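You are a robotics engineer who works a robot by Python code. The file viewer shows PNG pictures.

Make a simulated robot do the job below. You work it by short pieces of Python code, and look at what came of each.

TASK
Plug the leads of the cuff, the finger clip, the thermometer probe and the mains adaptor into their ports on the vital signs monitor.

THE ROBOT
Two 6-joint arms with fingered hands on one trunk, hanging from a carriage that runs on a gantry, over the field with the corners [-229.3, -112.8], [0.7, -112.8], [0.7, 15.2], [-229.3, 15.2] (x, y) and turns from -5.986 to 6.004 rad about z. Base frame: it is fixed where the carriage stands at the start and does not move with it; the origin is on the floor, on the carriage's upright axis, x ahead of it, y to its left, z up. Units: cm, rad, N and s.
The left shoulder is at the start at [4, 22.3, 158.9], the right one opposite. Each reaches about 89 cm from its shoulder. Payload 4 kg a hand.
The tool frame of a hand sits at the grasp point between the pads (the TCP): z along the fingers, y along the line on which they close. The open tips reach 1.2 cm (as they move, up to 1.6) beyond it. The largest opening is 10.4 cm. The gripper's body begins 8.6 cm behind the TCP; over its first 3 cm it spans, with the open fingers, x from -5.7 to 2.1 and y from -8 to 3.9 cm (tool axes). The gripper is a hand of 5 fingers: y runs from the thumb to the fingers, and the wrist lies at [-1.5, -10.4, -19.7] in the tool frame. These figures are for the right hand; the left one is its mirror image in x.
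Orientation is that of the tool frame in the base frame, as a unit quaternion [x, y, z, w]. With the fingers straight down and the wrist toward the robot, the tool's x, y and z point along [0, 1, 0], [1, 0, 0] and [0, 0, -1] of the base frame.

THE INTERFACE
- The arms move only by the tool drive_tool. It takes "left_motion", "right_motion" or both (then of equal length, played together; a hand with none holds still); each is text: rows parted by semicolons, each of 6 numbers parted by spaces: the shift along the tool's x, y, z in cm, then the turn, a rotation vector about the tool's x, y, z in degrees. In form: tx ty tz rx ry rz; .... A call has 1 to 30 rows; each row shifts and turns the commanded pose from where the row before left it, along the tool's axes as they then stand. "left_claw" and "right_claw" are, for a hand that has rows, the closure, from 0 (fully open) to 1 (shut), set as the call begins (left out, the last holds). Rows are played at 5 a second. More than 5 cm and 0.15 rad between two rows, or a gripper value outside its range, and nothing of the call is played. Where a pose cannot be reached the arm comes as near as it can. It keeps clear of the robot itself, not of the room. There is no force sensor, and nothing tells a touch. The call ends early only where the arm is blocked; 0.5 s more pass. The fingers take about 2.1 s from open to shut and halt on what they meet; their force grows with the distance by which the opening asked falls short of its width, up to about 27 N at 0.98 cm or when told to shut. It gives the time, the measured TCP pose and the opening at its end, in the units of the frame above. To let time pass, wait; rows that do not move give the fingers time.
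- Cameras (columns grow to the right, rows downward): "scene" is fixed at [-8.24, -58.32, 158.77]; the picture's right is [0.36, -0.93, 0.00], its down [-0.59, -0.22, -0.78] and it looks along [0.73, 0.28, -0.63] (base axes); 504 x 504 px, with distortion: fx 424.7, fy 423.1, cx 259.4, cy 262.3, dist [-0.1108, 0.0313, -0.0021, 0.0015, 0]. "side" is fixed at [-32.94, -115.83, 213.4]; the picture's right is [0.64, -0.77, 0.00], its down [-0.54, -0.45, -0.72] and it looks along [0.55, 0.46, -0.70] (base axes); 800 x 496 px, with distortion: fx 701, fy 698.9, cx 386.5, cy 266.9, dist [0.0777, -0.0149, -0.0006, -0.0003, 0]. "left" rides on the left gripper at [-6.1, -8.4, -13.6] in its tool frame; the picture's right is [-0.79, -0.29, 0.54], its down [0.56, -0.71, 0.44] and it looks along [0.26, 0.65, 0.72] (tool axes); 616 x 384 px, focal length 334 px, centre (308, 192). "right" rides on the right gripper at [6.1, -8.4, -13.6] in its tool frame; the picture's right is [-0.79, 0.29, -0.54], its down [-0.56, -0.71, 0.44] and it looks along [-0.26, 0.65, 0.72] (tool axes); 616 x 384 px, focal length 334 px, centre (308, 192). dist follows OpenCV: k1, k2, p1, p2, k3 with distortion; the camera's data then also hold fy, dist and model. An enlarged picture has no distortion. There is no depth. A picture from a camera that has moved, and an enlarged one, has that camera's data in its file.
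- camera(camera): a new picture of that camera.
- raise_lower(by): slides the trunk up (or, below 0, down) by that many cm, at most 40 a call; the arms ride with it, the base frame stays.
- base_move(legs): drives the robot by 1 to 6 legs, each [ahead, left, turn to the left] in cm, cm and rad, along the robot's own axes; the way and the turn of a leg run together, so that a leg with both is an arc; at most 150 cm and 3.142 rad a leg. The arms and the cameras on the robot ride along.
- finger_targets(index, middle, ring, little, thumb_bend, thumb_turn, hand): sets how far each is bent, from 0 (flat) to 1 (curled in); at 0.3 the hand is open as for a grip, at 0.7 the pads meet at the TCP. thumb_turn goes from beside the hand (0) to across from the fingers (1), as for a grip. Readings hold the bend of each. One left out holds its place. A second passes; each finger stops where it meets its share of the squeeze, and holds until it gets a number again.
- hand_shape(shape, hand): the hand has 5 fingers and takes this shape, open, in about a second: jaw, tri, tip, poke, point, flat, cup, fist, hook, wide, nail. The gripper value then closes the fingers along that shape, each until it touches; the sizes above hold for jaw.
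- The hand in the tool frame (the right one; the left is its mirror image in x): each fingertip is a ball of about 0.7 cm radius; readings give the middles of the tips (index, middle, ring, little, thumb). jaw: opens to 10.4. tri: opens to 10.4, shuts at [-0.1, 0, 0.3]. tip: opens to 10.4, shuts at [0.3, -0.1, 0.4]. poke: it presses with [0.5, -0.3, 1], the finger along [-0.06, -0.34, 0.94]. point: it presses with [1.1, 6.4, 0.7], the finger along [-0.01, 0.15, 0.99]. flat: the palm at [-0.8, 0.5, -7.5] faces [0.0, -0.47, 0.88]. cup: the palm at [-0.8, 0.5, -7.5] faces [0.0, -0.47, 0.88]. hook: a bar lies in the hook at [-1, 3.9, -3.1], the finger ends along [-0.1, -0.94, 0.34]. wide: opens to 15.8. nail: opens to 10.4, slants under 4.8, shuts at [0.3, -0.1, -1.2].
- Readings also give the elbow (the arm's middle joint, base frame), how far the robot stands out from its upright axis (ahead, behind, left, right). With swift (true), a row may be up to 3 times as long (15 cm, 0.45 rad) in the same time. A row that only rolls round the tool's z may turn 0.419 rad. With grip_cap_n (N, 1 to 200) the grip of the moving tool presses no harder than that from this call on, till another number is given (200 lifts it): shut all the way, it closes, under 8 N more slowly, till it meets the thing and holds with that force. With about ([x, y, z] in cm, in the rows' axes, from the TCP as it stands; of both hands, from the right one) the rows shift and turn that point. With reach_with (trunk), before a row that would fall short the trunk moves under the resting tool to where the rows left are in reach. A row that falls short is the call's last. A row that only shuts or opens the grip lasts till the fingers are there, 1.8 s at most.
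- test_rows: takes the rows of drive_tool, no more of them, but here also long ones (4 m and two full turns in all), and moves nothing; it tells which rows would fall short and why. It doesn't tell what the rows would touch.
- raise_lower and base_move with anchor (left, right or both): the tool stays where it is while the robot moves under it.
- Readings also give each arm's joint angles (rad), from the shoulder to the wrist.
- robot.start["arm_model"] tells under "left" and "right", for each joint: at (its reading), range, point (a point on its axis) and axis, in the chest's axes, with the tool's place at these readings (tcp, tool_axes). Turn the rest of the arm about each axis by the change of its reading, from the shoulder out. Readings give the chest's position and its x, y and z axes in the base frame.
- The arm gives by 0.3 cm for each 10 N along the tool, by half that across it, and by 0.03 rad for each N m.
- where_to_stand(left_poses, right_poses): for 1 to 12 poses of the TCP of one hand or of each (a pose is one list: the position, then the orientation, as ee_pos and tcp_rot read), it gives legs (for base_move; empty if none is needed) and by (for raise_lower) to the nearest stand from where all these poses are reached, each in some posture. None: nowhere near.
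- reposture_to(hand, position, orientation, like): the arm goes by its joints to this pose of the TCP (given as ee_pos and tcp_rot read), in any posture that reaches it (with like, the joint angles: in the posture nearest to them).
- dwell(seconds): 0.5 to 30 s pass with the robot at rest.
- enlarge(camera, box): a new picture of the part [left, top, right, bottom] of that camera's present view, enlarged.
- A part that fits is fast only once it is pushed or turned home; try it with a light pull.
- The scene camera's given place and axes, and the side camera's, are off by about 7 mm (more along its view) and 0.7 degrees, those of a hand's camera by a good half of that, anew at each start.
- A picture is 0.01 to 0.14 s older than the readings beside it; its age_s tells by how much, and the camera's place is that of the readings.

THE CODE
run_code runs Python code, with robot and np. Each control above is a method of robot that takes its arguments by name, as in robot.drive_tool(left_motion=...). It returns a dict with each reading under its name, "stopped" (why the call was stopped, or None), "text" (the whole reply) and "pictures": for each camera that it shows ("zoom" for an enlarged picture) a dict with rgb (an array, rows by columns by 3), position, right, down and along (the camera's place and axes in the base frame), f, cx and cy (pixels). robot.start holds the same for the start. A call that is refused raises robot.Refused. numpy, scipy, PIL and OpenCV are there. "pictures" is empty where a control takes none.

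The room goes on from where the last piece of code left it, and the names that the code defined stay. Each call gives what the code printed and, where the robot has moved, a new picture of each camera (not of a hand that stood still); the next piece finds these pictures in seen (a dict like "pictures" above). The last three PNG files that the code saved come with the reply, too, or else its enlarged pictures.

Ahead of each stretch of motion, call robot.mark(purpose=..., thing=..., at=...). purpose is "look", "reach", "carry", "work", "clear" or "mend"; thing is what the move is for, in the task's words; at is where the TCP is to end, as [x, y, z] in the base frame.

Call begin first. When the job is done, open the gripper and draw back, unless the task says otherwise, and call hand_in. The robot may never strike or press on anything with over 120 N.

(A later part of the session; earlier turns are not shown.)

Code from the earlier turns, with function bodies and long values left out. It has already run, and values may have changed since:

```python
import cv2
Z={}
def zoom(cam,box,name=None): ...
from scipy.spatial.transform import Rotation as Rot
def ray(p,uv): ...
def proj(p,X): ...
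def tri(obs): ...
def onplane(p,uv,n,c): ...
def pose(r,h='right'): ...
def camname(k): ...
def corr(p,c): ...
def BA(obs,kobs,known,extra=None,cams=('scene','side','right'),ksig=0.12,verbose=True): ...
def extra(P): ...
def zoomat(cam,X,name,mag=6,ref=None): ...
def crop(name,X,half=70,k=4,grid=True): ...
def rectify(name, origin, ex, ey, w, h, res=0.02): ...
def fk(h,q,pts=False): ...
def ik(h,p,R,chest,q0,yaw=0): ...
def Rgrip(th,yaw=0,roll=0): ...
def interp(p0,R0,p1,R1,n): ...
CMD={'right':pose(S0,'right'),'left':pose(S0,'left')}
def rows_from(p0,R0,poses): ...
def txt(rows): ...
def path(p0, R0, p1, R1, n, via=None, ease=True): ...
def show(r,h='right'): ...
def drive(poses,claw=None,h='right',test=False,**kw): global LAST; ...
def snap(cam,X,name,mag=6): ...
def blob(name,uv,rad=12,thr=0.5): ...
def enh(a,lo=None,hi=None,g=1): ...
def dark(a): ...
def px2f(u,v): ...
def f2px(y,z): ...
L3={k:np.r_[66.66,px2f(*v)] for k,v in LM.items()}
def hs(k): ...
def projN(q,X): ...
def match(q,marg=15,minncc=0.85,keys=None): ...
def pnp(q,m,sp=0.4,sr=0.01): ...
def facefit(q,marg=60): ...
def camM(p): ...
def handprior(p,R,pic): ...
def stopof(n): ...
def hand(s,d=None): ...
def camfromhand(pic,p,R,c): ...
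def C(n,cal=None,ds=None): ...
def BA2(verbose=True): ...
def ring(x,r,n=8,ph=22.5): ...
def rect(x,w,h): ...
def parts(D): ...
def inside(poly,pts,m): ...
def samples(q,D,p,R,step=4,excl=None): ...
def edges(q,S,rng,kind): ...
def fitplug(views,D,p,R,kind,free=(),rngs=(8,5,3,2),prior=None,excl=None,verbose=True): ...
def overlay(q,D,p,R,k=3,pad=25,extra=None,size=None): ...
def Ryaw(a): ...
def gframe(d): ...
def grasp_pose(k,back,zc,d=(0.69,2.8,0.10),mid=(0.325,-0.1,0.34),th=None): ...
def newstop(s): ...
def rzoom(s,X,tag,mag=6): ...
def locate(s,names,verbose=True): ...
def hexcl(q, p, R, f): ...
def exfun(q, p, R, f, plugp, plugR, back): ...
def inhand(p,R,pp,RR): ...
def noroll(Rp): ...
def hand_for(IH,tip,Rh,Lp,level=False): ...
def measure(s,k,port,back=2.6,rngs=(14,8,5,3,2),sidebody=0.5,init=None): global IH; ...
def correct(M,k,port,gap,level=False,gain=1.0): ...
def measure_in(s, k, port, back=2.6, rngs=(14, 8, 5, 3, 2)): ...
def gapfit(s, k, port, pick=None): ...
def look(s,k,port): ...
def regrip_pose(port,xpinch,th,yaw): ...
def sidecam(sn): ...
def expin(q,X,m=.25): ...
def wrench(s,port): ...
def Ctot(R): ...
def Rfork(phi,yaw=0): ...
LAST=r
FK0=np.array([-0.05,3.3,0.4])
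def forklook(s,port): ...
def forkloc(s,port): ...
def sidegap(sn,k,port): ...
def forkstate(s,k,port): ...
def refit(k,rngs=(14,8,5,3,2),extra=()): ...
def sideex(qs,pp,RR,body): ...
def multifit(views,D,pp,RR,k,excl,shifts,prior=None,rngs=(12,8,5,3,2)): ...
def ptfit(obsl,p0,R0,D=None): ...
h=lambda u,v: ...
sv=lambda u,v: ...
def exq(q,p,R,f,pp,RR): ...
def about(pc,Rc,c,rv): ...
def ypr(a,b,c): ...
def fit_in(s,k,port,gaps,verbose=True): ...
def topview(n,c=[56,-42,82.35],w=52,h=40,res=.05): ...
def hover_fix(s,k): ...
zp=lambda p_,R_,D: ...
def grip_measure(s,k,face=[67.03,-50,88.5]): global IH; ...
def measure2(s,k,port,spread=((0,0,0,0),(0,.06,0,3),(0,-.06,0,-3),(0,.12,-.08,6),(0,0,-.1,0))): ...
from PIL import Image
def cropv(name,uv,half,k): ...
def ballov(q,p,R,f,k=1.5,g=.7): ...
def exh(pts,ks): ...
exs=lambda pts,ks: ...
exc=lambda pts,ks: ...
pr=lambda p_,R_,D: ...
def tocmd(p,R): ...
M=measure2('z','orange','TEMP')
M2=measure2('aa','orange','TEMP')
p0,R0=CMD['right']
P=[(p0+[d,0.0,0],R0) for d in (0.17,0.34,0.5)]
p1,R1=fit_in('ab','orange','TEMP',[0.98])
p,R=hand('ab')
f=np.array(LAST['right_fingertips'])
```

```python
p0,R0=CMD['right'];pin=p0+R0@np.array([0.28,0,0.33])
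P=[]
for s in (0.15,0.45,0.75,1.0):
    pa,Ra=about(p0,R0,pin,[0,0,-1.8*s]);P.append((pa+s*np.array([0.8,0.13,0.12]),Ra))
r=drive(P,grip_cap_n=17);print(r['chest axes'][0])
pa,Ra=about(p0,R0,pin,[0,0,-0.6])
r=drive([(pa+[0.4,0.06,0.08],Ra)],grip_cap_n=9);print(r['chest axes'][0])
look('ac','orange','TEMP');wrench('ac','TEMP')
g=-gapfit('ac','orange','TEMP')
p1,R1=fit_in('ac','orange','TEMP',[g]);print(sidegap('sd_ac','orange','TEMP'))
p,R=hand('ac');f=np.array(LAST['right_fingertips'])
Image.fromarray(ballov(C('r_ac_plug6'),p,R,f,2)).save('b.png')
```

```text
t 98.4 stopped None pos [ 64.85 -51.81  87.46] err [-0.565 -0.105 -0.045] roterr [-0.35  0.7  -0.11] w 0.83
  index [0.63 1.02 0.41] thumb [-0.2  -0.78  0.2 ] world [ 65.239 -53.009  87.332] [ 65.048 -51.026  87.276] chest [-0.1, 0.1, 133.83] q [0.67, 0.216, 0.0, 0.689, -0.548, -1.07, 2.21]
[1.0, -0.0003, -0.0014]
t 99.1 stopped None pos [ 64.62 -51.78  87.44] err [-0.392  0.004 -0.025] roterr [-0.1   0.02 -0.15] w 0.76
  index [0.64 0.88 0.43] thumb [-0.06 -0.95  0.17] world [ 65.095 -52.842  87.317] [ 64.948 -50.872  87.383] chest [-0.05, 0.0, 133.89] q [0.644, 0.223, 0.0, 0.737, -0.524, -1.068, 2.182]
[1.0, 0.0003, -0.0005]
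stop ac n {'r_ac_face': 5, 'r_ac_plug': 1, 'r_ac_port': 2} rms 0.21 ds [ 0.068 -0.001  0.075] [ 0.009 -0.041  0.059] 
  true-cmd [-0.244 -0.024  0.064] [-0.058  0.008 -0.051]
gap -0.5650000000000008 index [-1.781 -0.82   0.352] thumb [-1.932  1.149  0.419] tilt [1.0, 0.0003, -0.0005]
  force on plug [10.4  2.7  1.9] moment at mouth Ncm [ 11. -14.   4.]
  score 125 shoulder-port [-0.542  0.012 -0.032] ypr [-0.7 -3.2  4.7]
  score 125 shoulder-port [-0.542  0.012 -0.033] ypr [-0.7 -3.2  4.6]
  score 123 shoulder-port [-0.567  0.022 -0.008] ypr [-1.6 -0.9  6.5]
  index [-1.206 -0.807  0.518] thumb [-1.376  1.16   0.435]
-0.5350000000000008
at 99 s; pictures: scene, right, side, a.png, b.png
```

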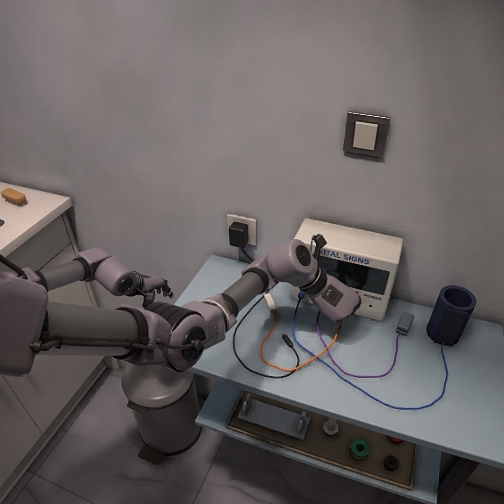

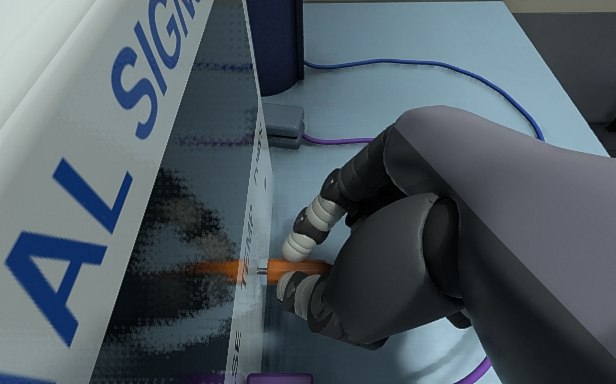

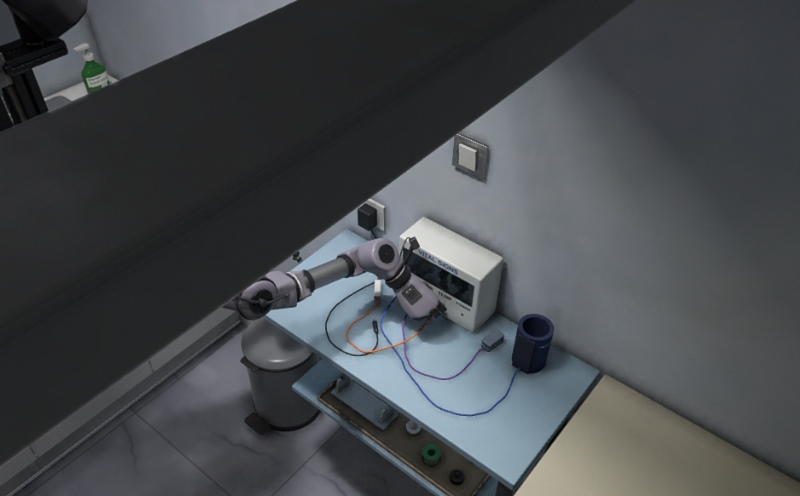

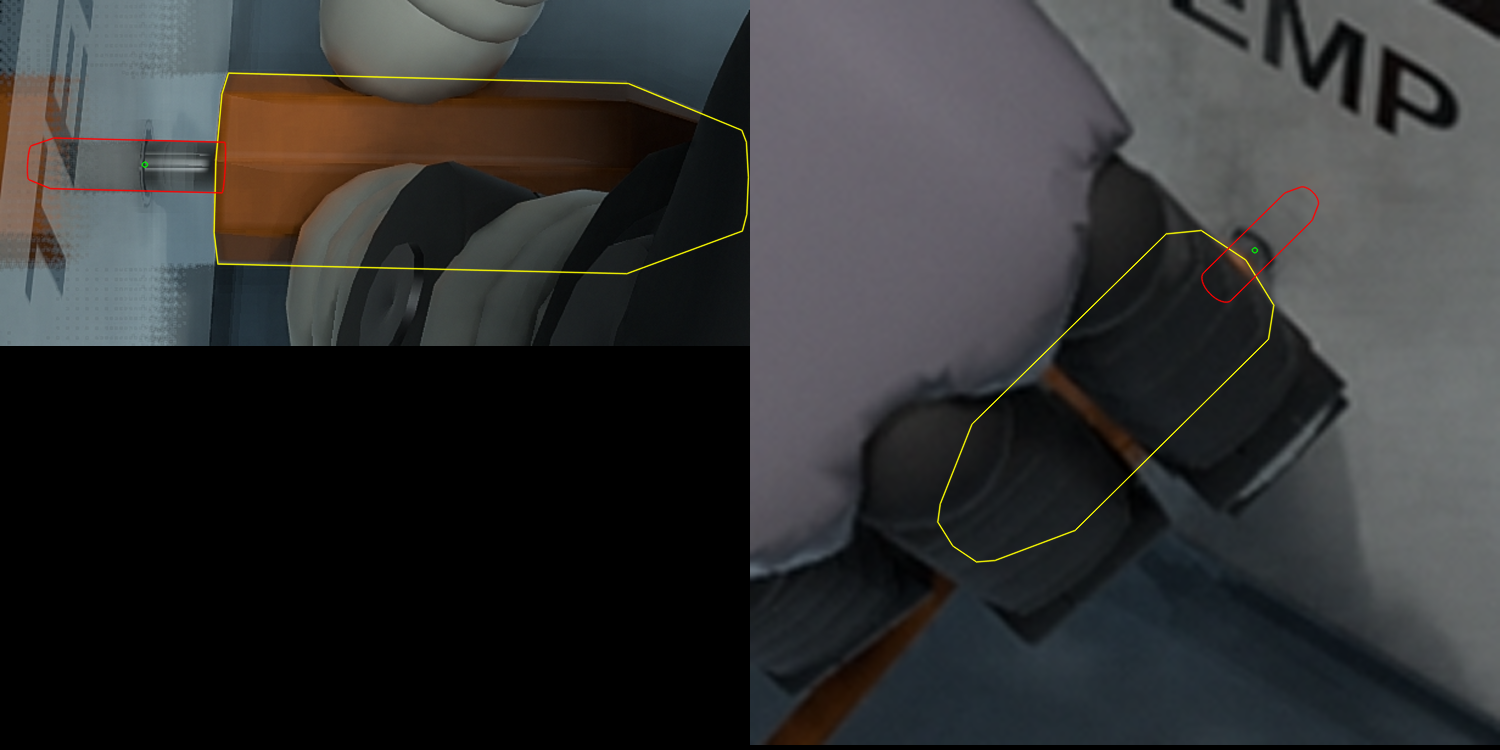

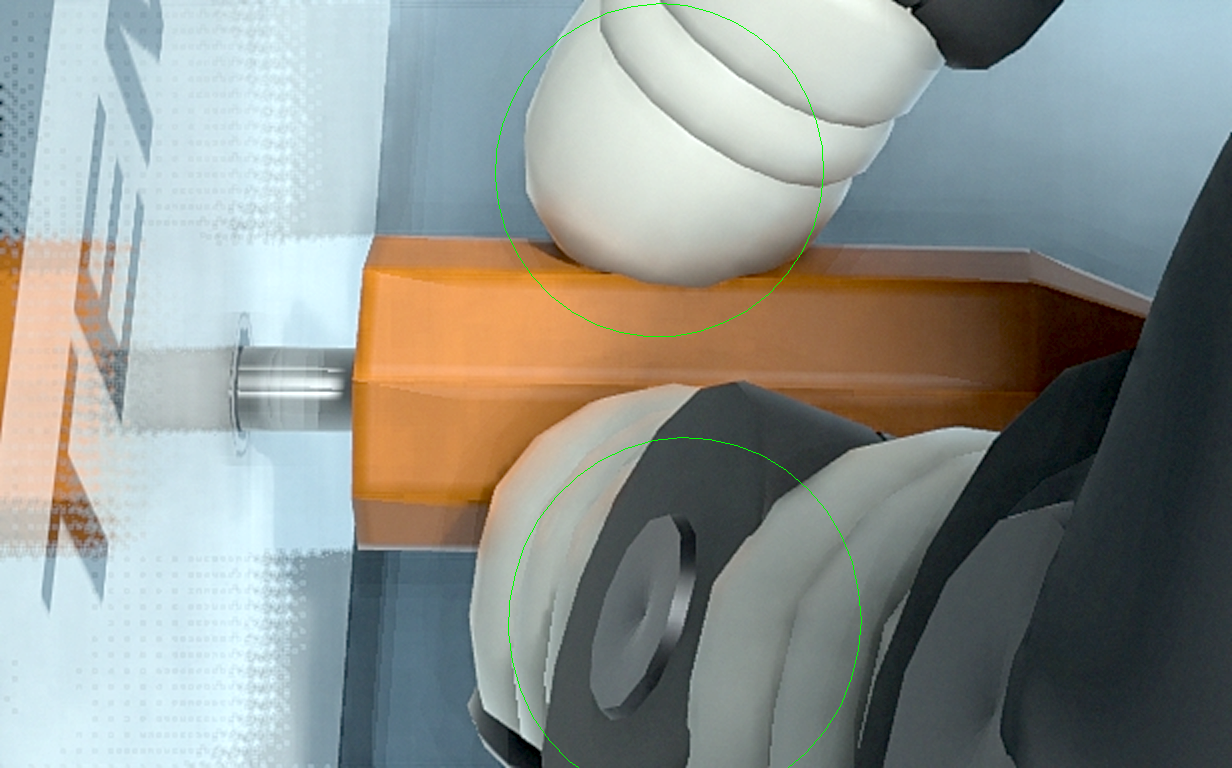

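```python
GD2=(0.62,2.1,0.1);GM2=np.array([0.28,-0.1,0.30])
def regrip2(port,xp,th,yaw,dz=0):
    Rt=Rgrip(th,yaw)@gframe(GD2).T
    c=L3[port]+[xp,0,dz]
    return c-Rt@GM2,Rt
pt,Rt=regrip2('TEMP',-0.55-1.75,36,-2,-0.03)
pt=pt-[0.0,0.0,0.07]
p0,R0=CMD['right'];print(pt-p0,np.degrees(Rot.from_matrix(Rt@R0.T).as_rotvec()))
P=[(p0-[0.25,0.04,0],R0),(p0-[0.3,0.04,0],R0)]+path(p0-[0.3,0.04,0],R0,pt,Rt,2)
robot.mark(purpose='work',thing='thermometer probe plug: regrip at its axis to press it home',at=[float(v) for v in pt])
r=drive(P,claw=0.83,grip_cap_n=9)
look('ad','orange','TEMP')
g=-gapfit('ad','orange','TEMP')
p1,R1=fit_in('ad','orange','TEMP',[g]);print(sidegap('sd_ad','orange','TEMP'))
```

```text
[-0.703 -0.253 -0.442] [-0.418 -2.519  0.011]
t 100.4 stopped None pos [ 64.2  -51.83  86.96] err [-0.11   0.207 -0.062] roterr [-0.04  0.01  0.02] w 1.9
  index [0.67 1.45 0.39] thumb [ 0.   -1.61  0.23] world [ 64.519 -53.439  86.841] [ 64.798 -50.318  86.984] chest [0.06, -0.07, 133.81] q [0.59, 0.227, 0.0, 0.794, -0.531, -1.038, 2.217]
stop ad n {'r_ad_face': 8, 'r_ad_plug': 2, 'r_ad_port': 2} rms 0.18 ds [0.071 0.042 0.029] [ 0.015 -0.04   0.018] 
  true-cmd [0.016 0.223 0.095] [ 0.001 -0.014  0.036]
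gap -0.5750000000000008 index [-2.381 -1.374 -0.057] thumb [-2.103  1.747  0.089] tilt [1.0, 0.0, 0.0002]
  score 155 shoulder-port [-0.539 -0.005 -0.034] ypr [ 0.4 -3.2 11.1]
  score 154 shoulder-port [-0.539 -0.005 -0.034] ypr [ 0.4 -3.2 11.1]
  score 140 shoulder-port [-0.499 -0.052 -0.16 ] ypr [  6.7 -17.5  -7. ]
  index [-1.851 -1.314  0.338] thumb [-1.542  1.771 -0.135]
-0.5250000000000008
at 100 s; pictures: scene, right, side, a.png
```

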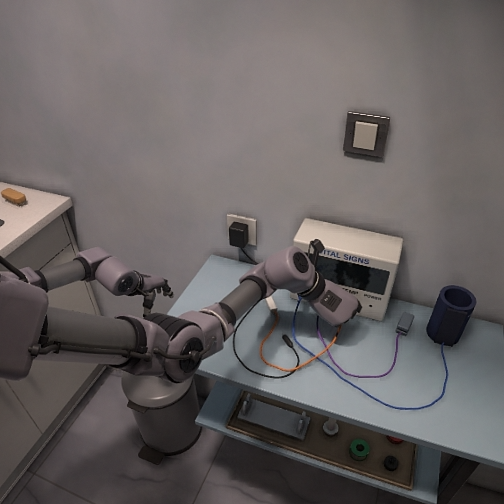

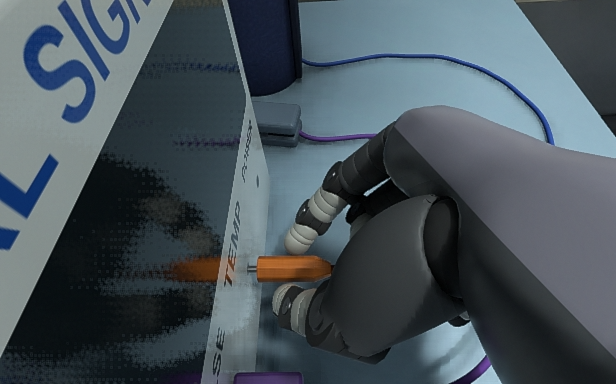

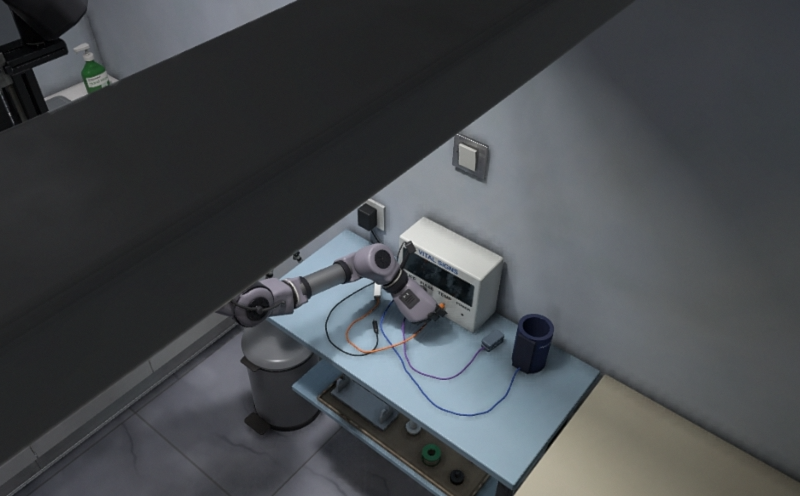

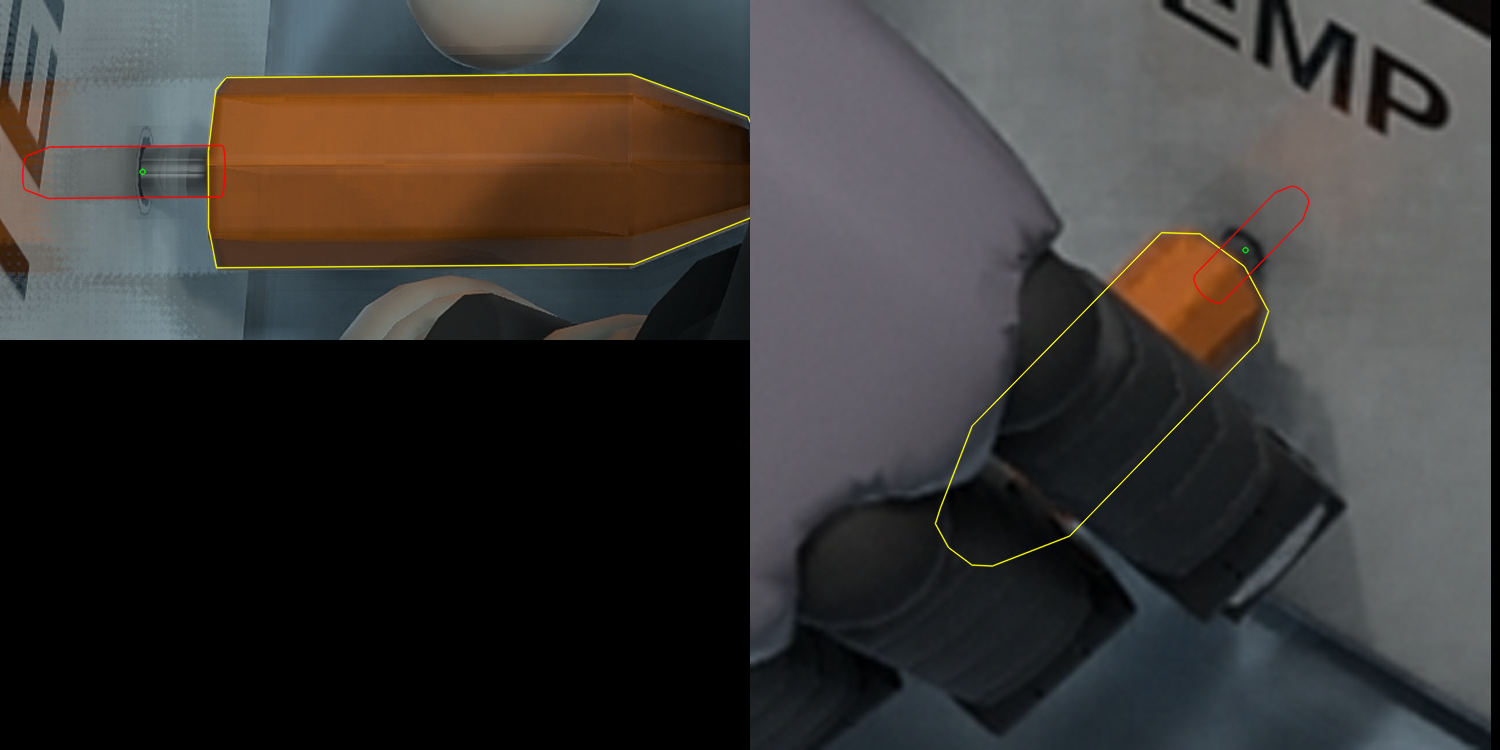

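```python
p0,R0=CMD['right']
p1=p0+[0.0,-0.1,-0.06]
r=drive([(p1,R0)]*3,claw=1.0,grip_cap_n=200)
look('ae','orange','TEMP');wrench('ae','TEMP')
g=-gapfit('ae','orange','TEMP')
p1,R1=fit_in('ae','orange','TEMP',[g]);print(sidegap('sd_ae','orange','TEMP'),LAST['chest axes'])
```

```text
t 101.5 stopped None pos [ 64.26 -51.99  87.13] err [-0.05   0.147  0.168] roterr [-0.03 -0.09 -0.09] w 1.13
  index [0.62 0.83 0.26] thumb [-0.27 -1.16  0.2 ] world [ 64.641 -52.987  87.168] [ 64.509 -50.82   86.965] chest [0.08, -0.09, 133.81] q [0.593, 0.23, 0.0, 0.787, -0.527, -1.033, 2.218]
stop ae n {'r_ae_face': 8, 'r_ae_plug': 2, 'r_ae_port': 2} rms 0.22 ds [0.083 0.004 0.044] [ 0.032 -0.043  0.048] 
  true-cmd [0.03  0.051 0.175] [ 0.032 -0.055  0.001]
gap -0.5850000000000009 index [-2.304 -1.034  0.12 ] thumb [-2.44   1.134 -0.08 ] tilt [1.0, 0.0, 0.0004]
  force on plug [-1.5 -1.7 -2.5] moment at mouth Ncm [  7. -29.  14.]
  score 143 shoulder-port [-0.539 -0.029 -0.034] ypr [  2.   -3.6 -10. ]
  score 143 shoulder-port [-0.539 -0.029 -0.034] ypr [  2.   -3.6 -10. ]
  score 137 shoulder-port [-0.521 -0.039 -0.046] ypr [ 2.9 -5.   9.8]
  index [-1.784 -0.976  0.099] thumb [-1.859  1.196  0.282]
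-0.5100000000000007 [[1.0, 0.0, 0.0004], [0.0, 1.0, -0.0003], [-0.0004, 0.0003, 1.0]]
at 101 s; pictures: scene, right, side, a.png
```

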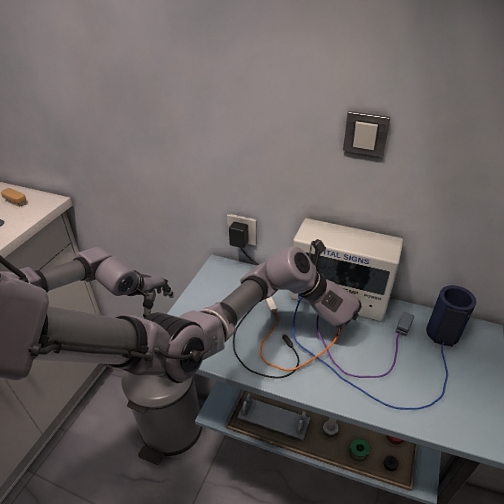

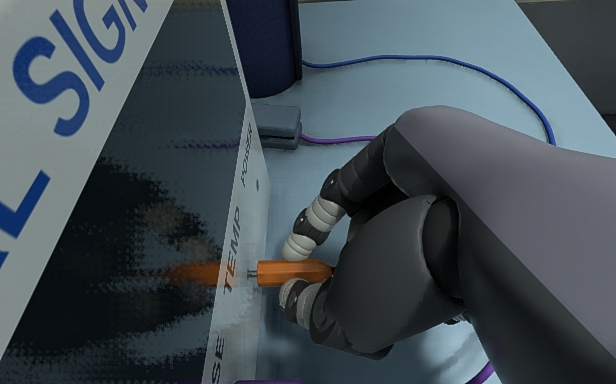

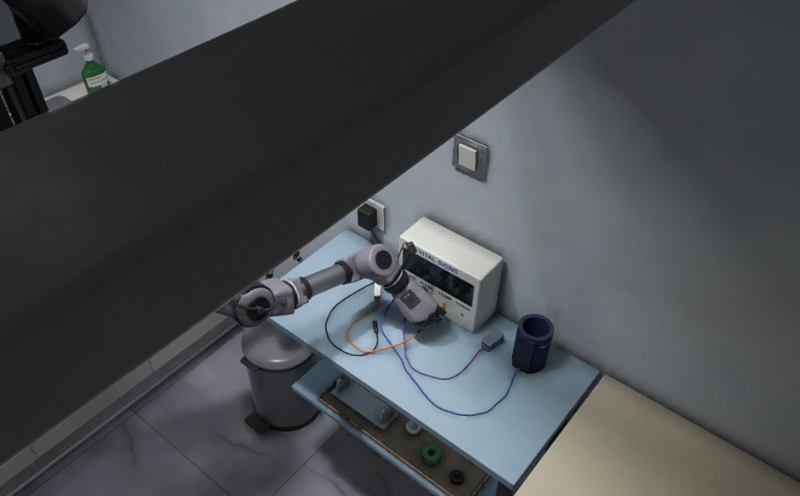

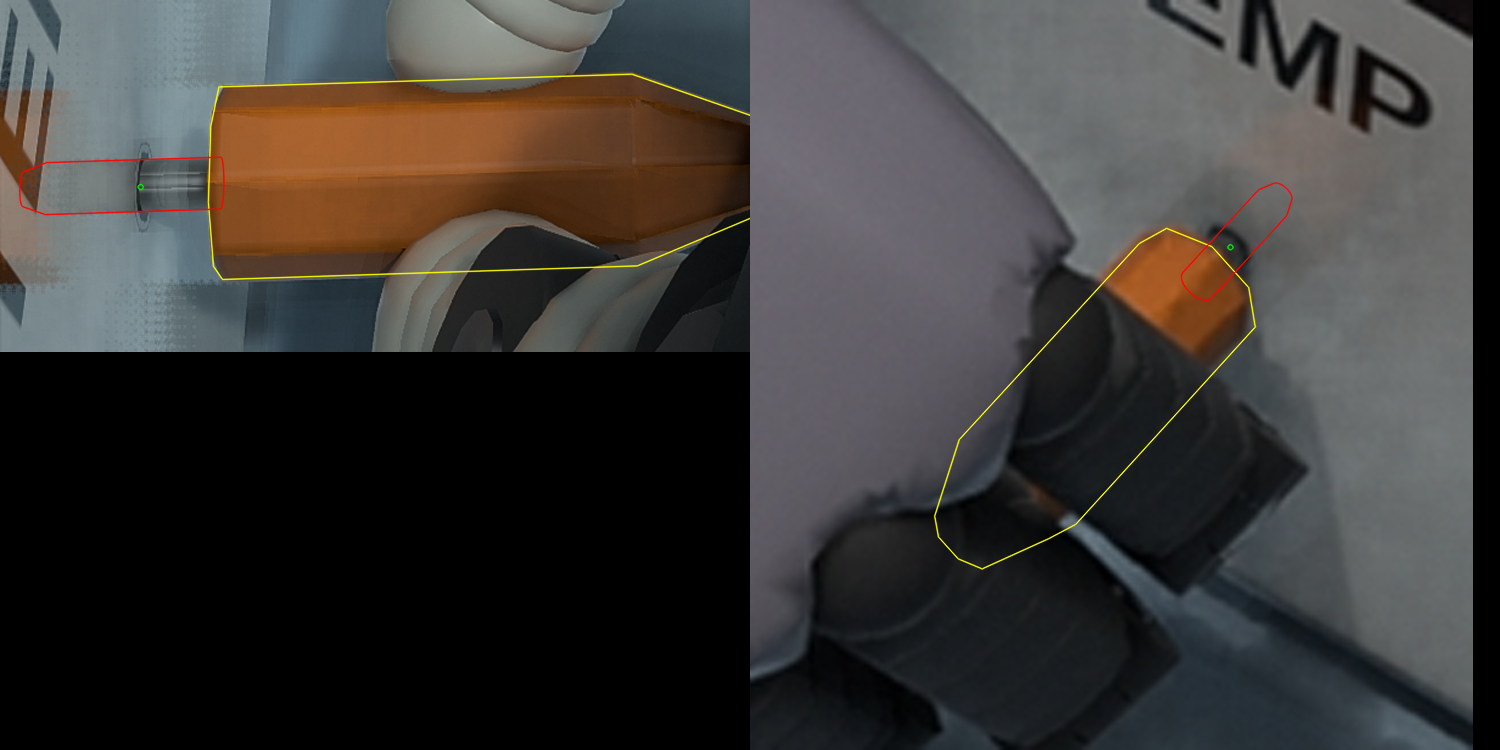

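```python
p0,R0=CMD['right'];pin=p0+R0@np.array([0.2,-0.15,0.25]);PRE=(p0.copy(),R0.copy())
P=[]
for x,s in ((0.2,0.2),(0.45,0.5),(0.7,0.8),(0.95,0.88),(1.2,0.94),(1.42,1.0)):
    pa,Ra=about(p0,R0,pin,[0,0,-5*s]);P.append((pa+[x,0.25*s,0.08*s],Ra))
robot.mark(purpose='work',thing='press the thermometer probe plug home in TEMP',at=[float(v) for v in P[-1][0]])
r=drive(P);print(r['chest axes'][0])
look('af','orange','TEMP');wrench('af','TEMP')
g=-gapfit('af','orange','TEMP')
p1,R1=fit_in('af','orange','TEMP',[g]);print(sidegap('sd_af','orange','TEMP'),LAST['chest axes'])
p,R=hand('af');f=np.array(LAST['right_fingertips'])
Image.fromarray(ballov(C('r_af_plug6'),p,R,f,2)).save('b.png')
```

```text
t 103.2 stopped None pos [ 64.94 -52.2   87.02] err [-0.785 -0.343 -0.022] roterr [-0.17  0.37 -0.29] w 0.9
  index [0.62 0.83 0.26] thumb [-0.66 -0.97  0.03] world [ 65.23  -53.227  87.058] [ 64.839 -51.064  86.741] chest [-0.21, -0.1, 133.77] q [0.686, 0.206, 0.0, 0.63, -0.606, -1.045, 2.339]
[1.0, -0.0002, -0.002]
stop af n {'r_af_face': 7, 'r_af_plug': 2, 'r_af_port': 2} rms 0.2 ds [-0.026  0.036  0.007] [ 0.006 -0.047  0.032] 
  true-cmd [-0.851 -0.219  0.011] [-0.141  0.331 -0.297]
gap -0.5950000000000009 index [-1.862 -1.055  0.037] thumb [-2.252  1.108 -0.279] tilt [1.0, -0.0002, -0.002]
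  force on plug [36.1 14.7  5.3] moment at mouth Ncm [ 17. -25.  -4.]
  score 155 shoulder-port [-0.535 -0.037 -0.05 ] ypr [ 2.6 -5.5 -3.1]
  score 152 shoulder-port [-0.528 -0.04  -0.056] ypr [ 3.2 -6.2  0.4]
  score 152 shoulder-port [-0.528 -0.04  -0.056] ypr [ 3.2 -6.2  0.7]
  index [-1.358 -0.966  0.165] thumb [-1.677  1.225 -0.004]
-0.5700000000000007 [[1.0, -0.0002, -0.002], [0.0002, 1.0, -0.0005], [0.002, 0.0005, 1.0]]
at 103 s; pictures: scene, right, left, side, a.png, b.png
```

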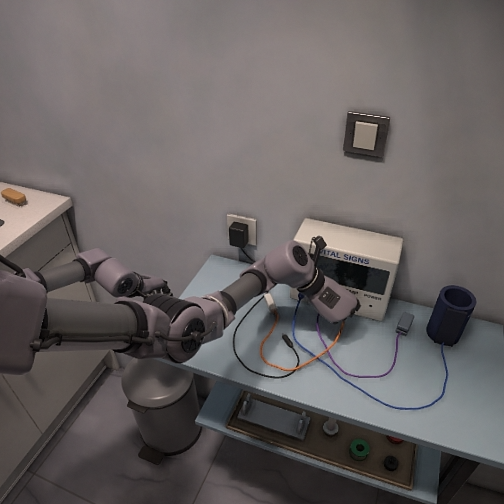

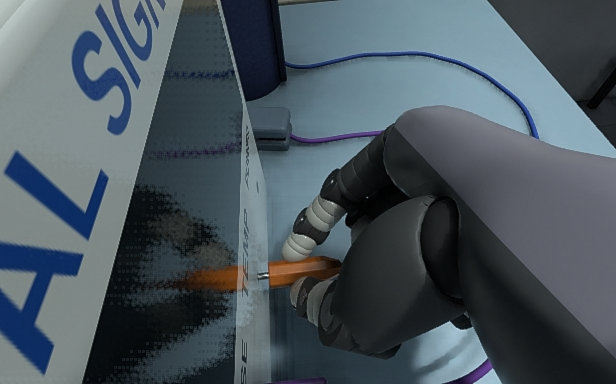

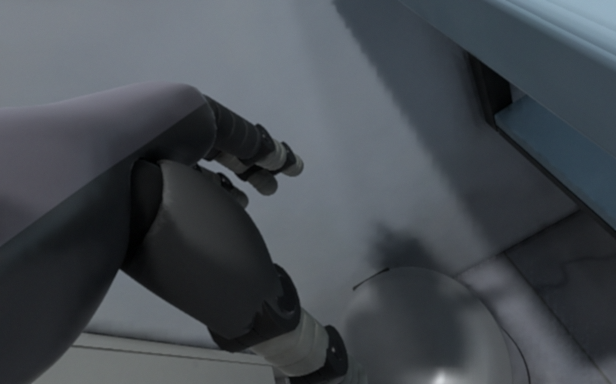

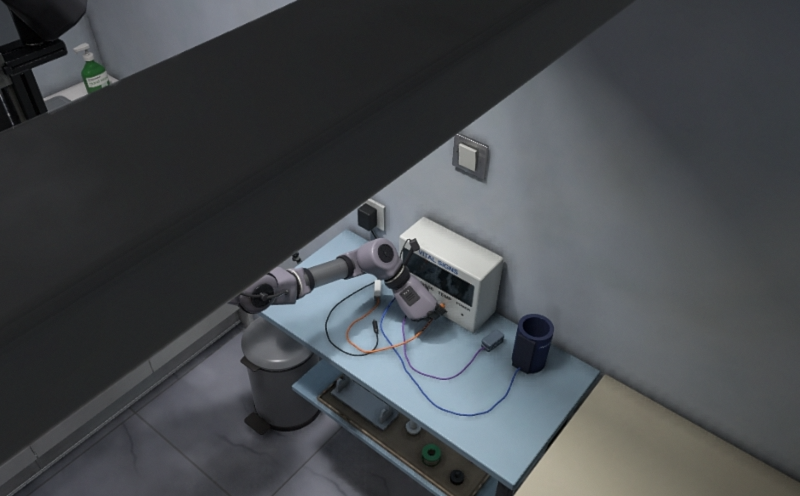

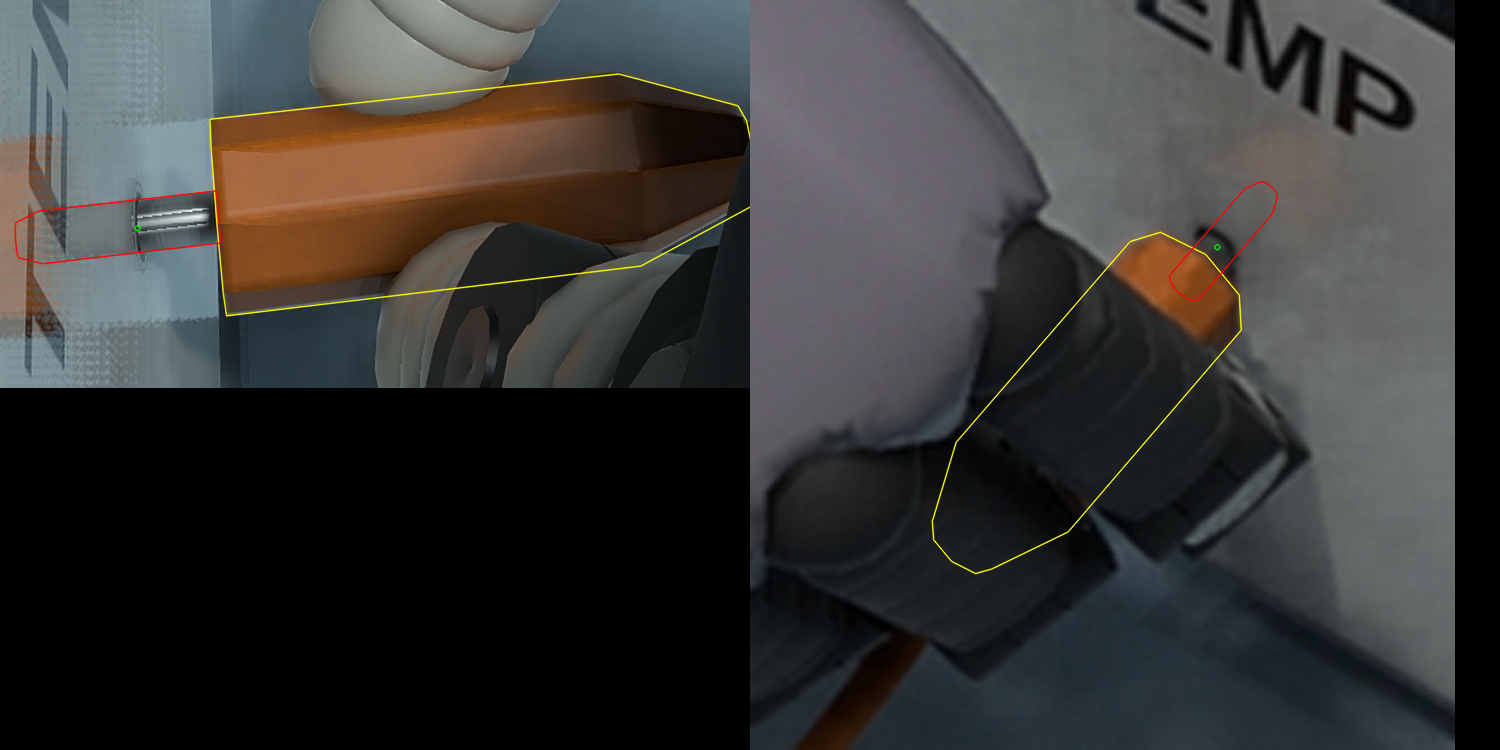

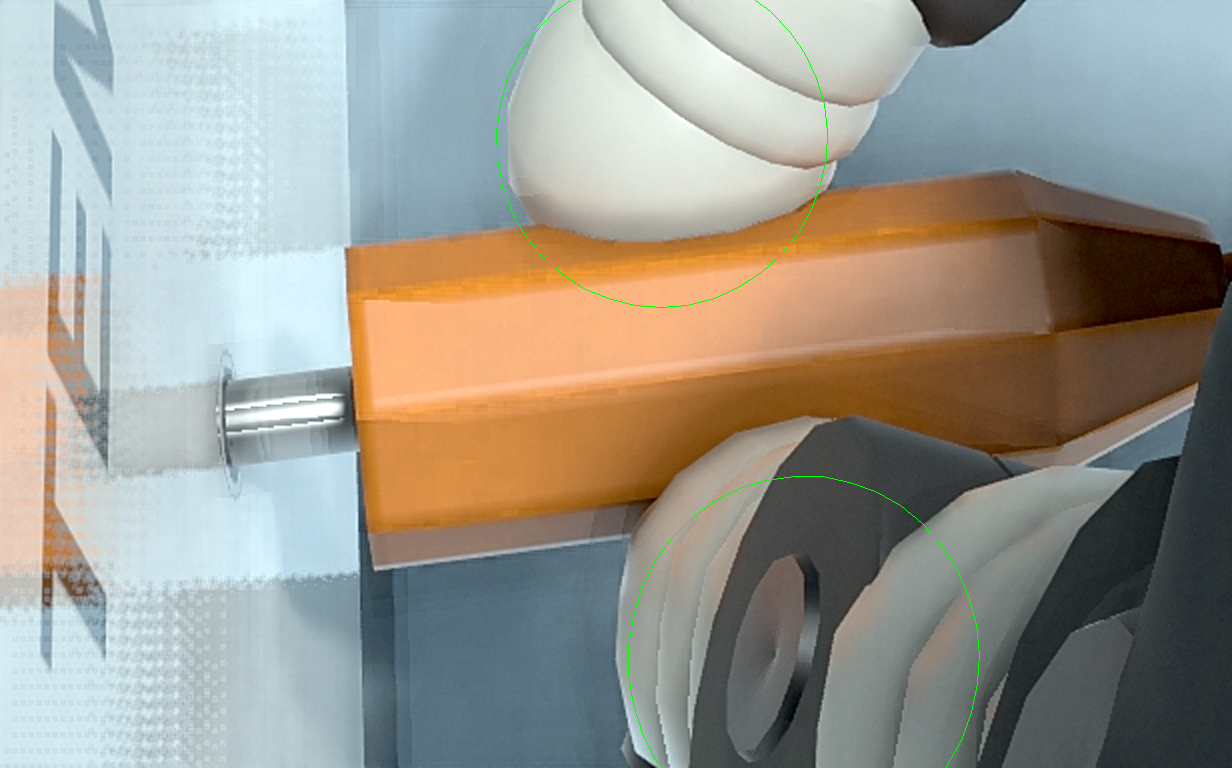

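```python
p0,R0=CMD['right'];pin=p0+R0@np.array([0.0,-0.07,0.15])
P=[]
for x,s in ((0.0,0.4),(0.05,0.8),(0.15,1.0),(0.27,1.0)):
    pa,Ra=about(p0,R0,pin,[0,0,-2.5*s]);P.append((pa+[x,0.13*s,0.2*s],Ra))
r=drive(P);print(r['chest axes'][0])
look('ag','orange','TEMP');wrench('ag','TEMP')
g=-gapfit('ag','orange','TEMP')
p1,R1=fit_in('ag','orange','TEMP',[g]);print(sidegap('sd_ag','orange','TEMP'),LAST['chest axes'])
p,R=hand('ag');f=np.array(LAST['right_fingertips'])
Image.fromarray(ballov(C('r_ag_plug6'),p,R,f,2)).save('b.png')
```

```text
t 104.3 stopped None pos [ 65.13 -51.98  87.19] err [-0.863 -0.258 -0.052] roterr [-0.06  0.34 -0.35] w 0.86
  index [0.62 0.83 0.26] thumb [-0.78 -0.74  0.06] world [ 65.373 -53.019  87.227] [ 64.916 -51.003  86.791] chest [-0.22, -0.1, 133.77] q [0.723, 0.197, 0.0, 0.569, -0.628, -1.056, 2.391]
[1.0, -0.0002, -0.0021]
stop ag n {'r_ag_face': 4, 'r_ag_plug': 1, 'r_ag_port': 1} rms 0.25 ds [ 0.066 -0.065 -0.037] [ 0.032 -0.04   0.064] 
  true-cmd [-0.872 -0.36  -0.15 ] [ 0.01   0.319 -0.321]
gap -0.5850000000000009 index [-1.661 -1.073  0.074] thumb [-2.119  0.944 -0.36 ] tilt [1.0, -0.0002, -0.0021]
  force on plug [38.1 22.3 10. ] moment at mouth Ncm [  7. -15. -13.]
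  score 154 shoulder-port [-0.537 -0.064 -0.061] ypr [ 3.4 -5.8 -5.3]
  score 152 shoulder-port [-0.539 -0.065 -0.063] ypr [ 3.5 -6.  -5.3]
  score 151 shoulder-port [-0.539 -0.065 -0.063] ypr [ 3.5 -6.  -5.1]
  index [-1.161 -0.961  0.166] thumb [-1.542  1.107 -0.04 ]
-0.5650000000000008 [[1.0, -0.0002, -0.0021], [0.0002, 1.0, -0.0006], [0.0021, 0.0006, 1.0]]
at 104 s; pictures: scene, side, a.png, b.png
```

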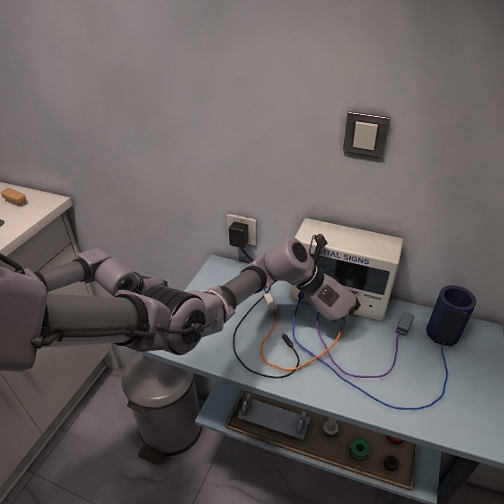

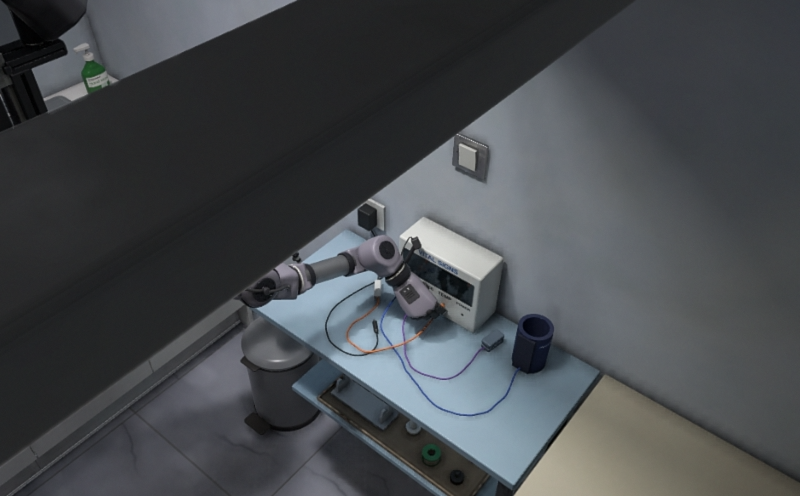

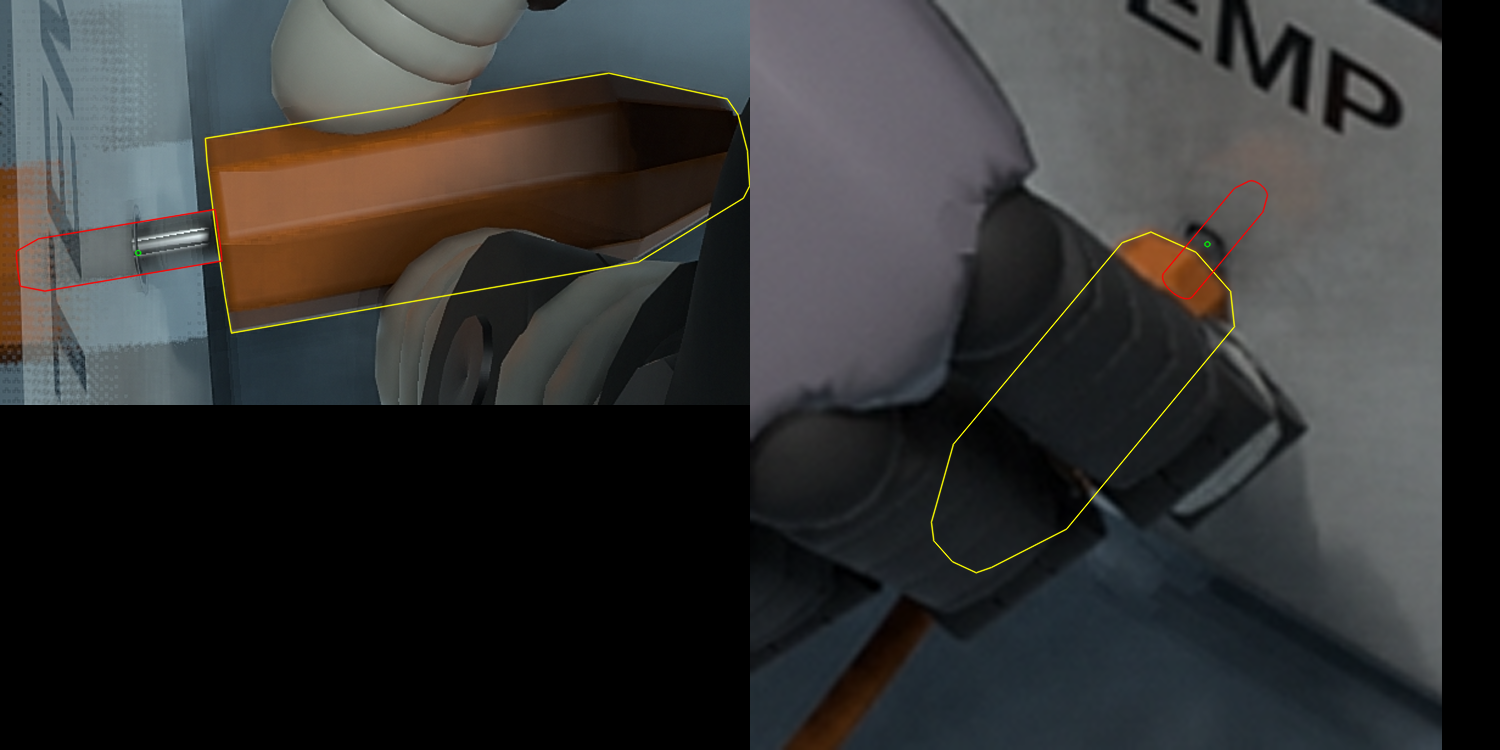

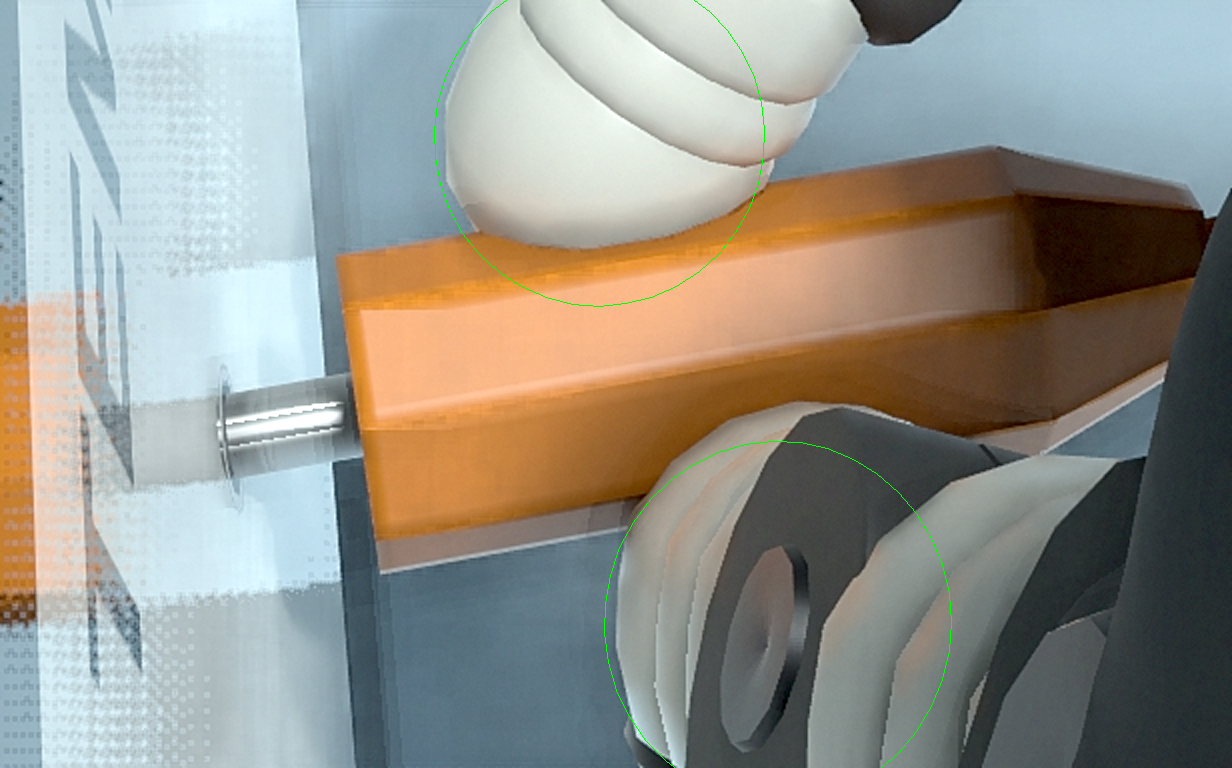

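```python
print(FK0)
p0,R0=CMD['right']
RF=Rfork(15);X=L3['TEMP']
pf=X+[-0.54-3.62-0.9,0,0]-RF@np.array(FK0)
ph_=pf+[-0.3,0,2.6]
pa=p0+[-0.6,-0.3,-0.12];pb=p0+[-1.1,-0.42,-0.05]
Ra=Ryaw(3)@R0;Rb=Ryaw(6)@R0
w=Rot.from_matrix(Rb.T@RF).as_rotvec();print(np.degrees(np.linalg.norm(w)))
Rm=Rb@Rot.from_rotvec(w*0.25).as_matrix();pm=np.array([61.8,-52.3,92.0])
P1=[(pa,Ra),(pb,Rb)]+path(pb,Rb,pm,Rm,5,via=[pb+[-0.6,0,3.0]],ease=False)
P2=path(pm,Rm,ph_,RF,13,via=[np.array([59.3,-52.2,93.0])])
drive(P1+P2,test=True)
for pp_,RR_ in (P1+P2)[1::2]:
    print(pp_.round(1),'cam',(pp_+RR_@[6.1,-8.4,-13.6]).round(1),'idx',(pp_+RR_@[.85,3.3,.4]).round(1),'mid',(pp_+RR_@[-1,3.3,.4]).round(1),'th',(pp_+RR_@[0,-6,.2]).round(1),'kn',(pp_+RR_@[1.2,5.5,-4]).round(1))
```

```text
[-0.05  3.3   0.4 ]
111.5214496185322
max step 1.2027348531312934 0.14299117900130842
every row is in reach
right fingertips at the last pose, as now bent (base frame): [[59.1, -51.4, 89.1], [56.6, -53.0, 94.8], [56.2, -54.7, 95.4], [55.8, -56.3, 95.8], [57.6, -52.8, 89.0]]
[ 64.9 -52.1  87.2] cam [ 64.2 -45.1 102.8] idx [ 64.7 -55.6  86.9] mid [ 63.3 -54.9  85.9] th [ 66.9 -46.5  87.8] kn [ 61.7 -57.4  90.4]
[ 64.1 -52.2  89.4] cam [ 62.6 -44.2 104.5] idx [ 64.5 -55.6  89.4] mid [ 63.  -55.3  88.3] th [ 65.1 -46.2  89.5] kn [ 62.  -57.6  93.1]
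[ 62.7 -52.2  91.2] cam [ 60.2 -43.5 105.7] idx [ 63.7 -55.5  91.5] mid [ 62.2 -55.6  90.4] th [ 62.7 -46.3  90.9] kn [ 61.7 -57.7  95.4]
[ 61.6 -52.3  92.1] cam [ 58.1 -43.  106. ] idx [ 63.1 -55.4  92.5] mid [ 61.5 -55.7  91.5] th [ 60.6 -46.4  91.4] kn [ 61.5 -57.5  96.6]
[ 61.  -52.3  92.2] cam [ 56.2 -42.7 105.6] idx [ 63.  -55.   92.8] mid [ 61.5 -55.7  91.9] th [ 59.  -46.7  91.1] kn [ 61.9 -57.   97.1]
[ 60.2 -52.2  92.1] cam [ 53.8 -42.6 104.7] idx [ 62.8 -54.3  92.8] mid [ 61.5 -55.4  92.1] th [ 57.  -47.4  90.6] kn [ 62.4 -56.1  97.4]
[ 59.5 -52.2  91.6] cam [ 51.3 -43.  103.5] idx [ 62.6 -53.4  92.4] mid [ 61.6 -54.9  91.9] th [ 55.1 -48.5  89.8] kn [ 62.8 -54.7  97.2]
[ 59.  -52.1  90.9] cam [ 49.1 -44.  102.2] idx [ 62.3 -52.5  91.6] mid [ 61.7 -54.2  91.3] th [ 53.7 -49.9  88.9] kn [ 62.9 -53.2  96.4]
[ 58.6 -52.   89.9] cam [ 47.6 -45.  101. ] idx [ 61.9 -51.7  90.5] mid [ 61.7 -53.5  90.4] th [ 52.9 -51.1  88.1] kn [ 62.8 -51.8  95.4]
[ 58.4 -52.   89.2] cam [ 46.7 -45.9 100.1] idx [ 61.7 -51.1  89.7] mid [ 61.7 -53.   89.7] th [ 52.6 -52.   87.4] kn [ 62.7 -50.8  94.5]
at 104 s; pictures: scene, side
```

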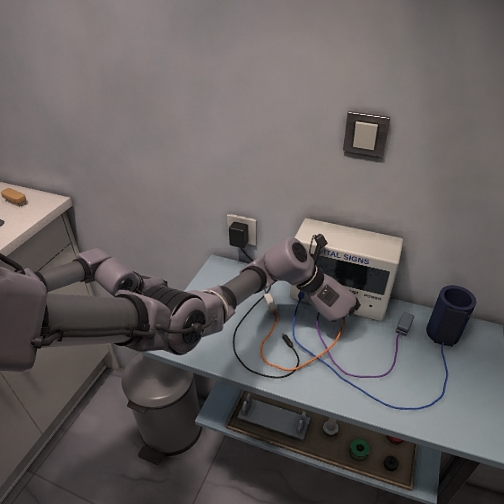

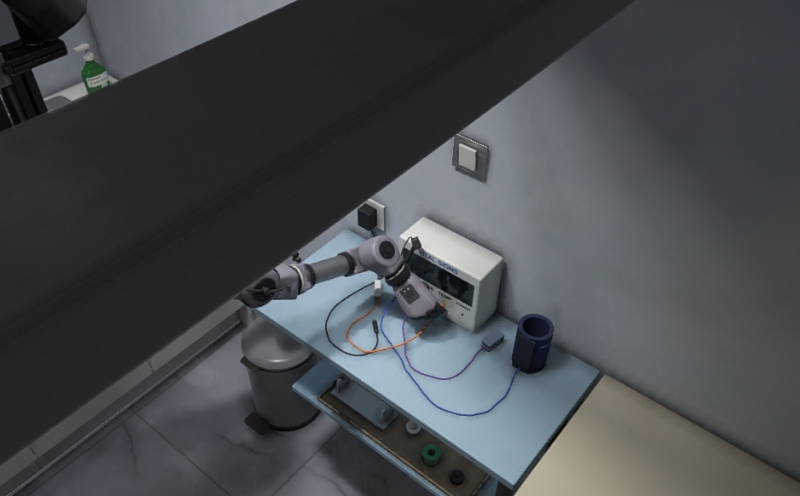

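```python
robot.mark(purpose='reach',thing='rear of the thermometer probe plug, to press it home',at=[float(v) for v in pf])
r=drive(P1,claw=0.75)
LAST=robot.finger_targets(index=0.5,middle=0.5,thumb_bend=0.3,hand='right');print(LAST['right_bend'])
r=drive(P2);print(LAST['right_bend'],LAST['right_fingertips'])
newstop('ah');p,R=forkloc('ah','TEMP')
snap('side',X+[-3,-1,1],'sd_ah',6);snap('scene',X+[-3,-1,1],'sc_ah',6)
n=rzoom('ah',X-[3,0,0],'plug',3.5)
print('gap',sidegap('sd_ah','orange','TEMP'))
Image.fromarray(np.hstack([enh(cv2.resize(Z[n]['rgb'],None,fx=2,fy=2,interpolation=cv2.INTER_CUBIC)[:,250:1000],g=.8),enh(crop('sd_ah',X-[3,0,0],128,3)[0],g=.8)])).save('a.png')
```

```text
t 106.2 stopped None pos [ 61.67 -52.24  92.02] err [-0.13  0.06  0.02] roterr [-0.14 -0.1  -0.26] w 2.6
  index [0.73 1.92 0.46] thumb [ 0.01 -2.07  0.28] world [ 62.744 -54.046  92.152] [ 61.594 -50.187  91.644] chest [0.05, 0.02, 133.8] q [0.372, 0.323, 0.0, 1.236, -0.382, -1.025, 1.705]
[0.5, 0.77, 0.95, 0.96, 0.33, 1.0]
t 110.6 stopped None pos [ 58.32 -52.09  89.12] err [-0.055 -0.091 -0.066] roterr [0.32 0.05 0.04] w 7.78
  index [0.92 3.29 0.35] thumb [-0.53 -5.93  0.09] world [ 61.588 -51.17   89.636] [ 52.614 -52.615  87.5  ] chest [0.03, 0.02, 133.8] q [0.229, 0.614, 0.0, 1.365, 0.742, -0.733, -0.178]
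[0.5, 0.5, 0.95, 0.96, 0.33, 1.0] [[0.92, 3.29, 0.35], [-1.08, 3.33, 0.38], [-2.57, -0.66, -5.52], [-4.16, -1.0, -6.28], [-0.53, -5.93, 0.09]]
stop ah n {'r_ah_top': 2, 'r_ah_port': 3} rms 0.12 ds [ 0.028 -0.039  0.016] [-0.063  0.003 -0.01 ] 
  true-cmd [-0.021 -0.071 -0.003] [0.207 0.079 0.023]
index [-5.403  0.898  2.641] middle [-5.356 -1.102  2.615]
gap -0.39500000000000063
at 111 s; pictures: scene, right, left, side, a.png
```

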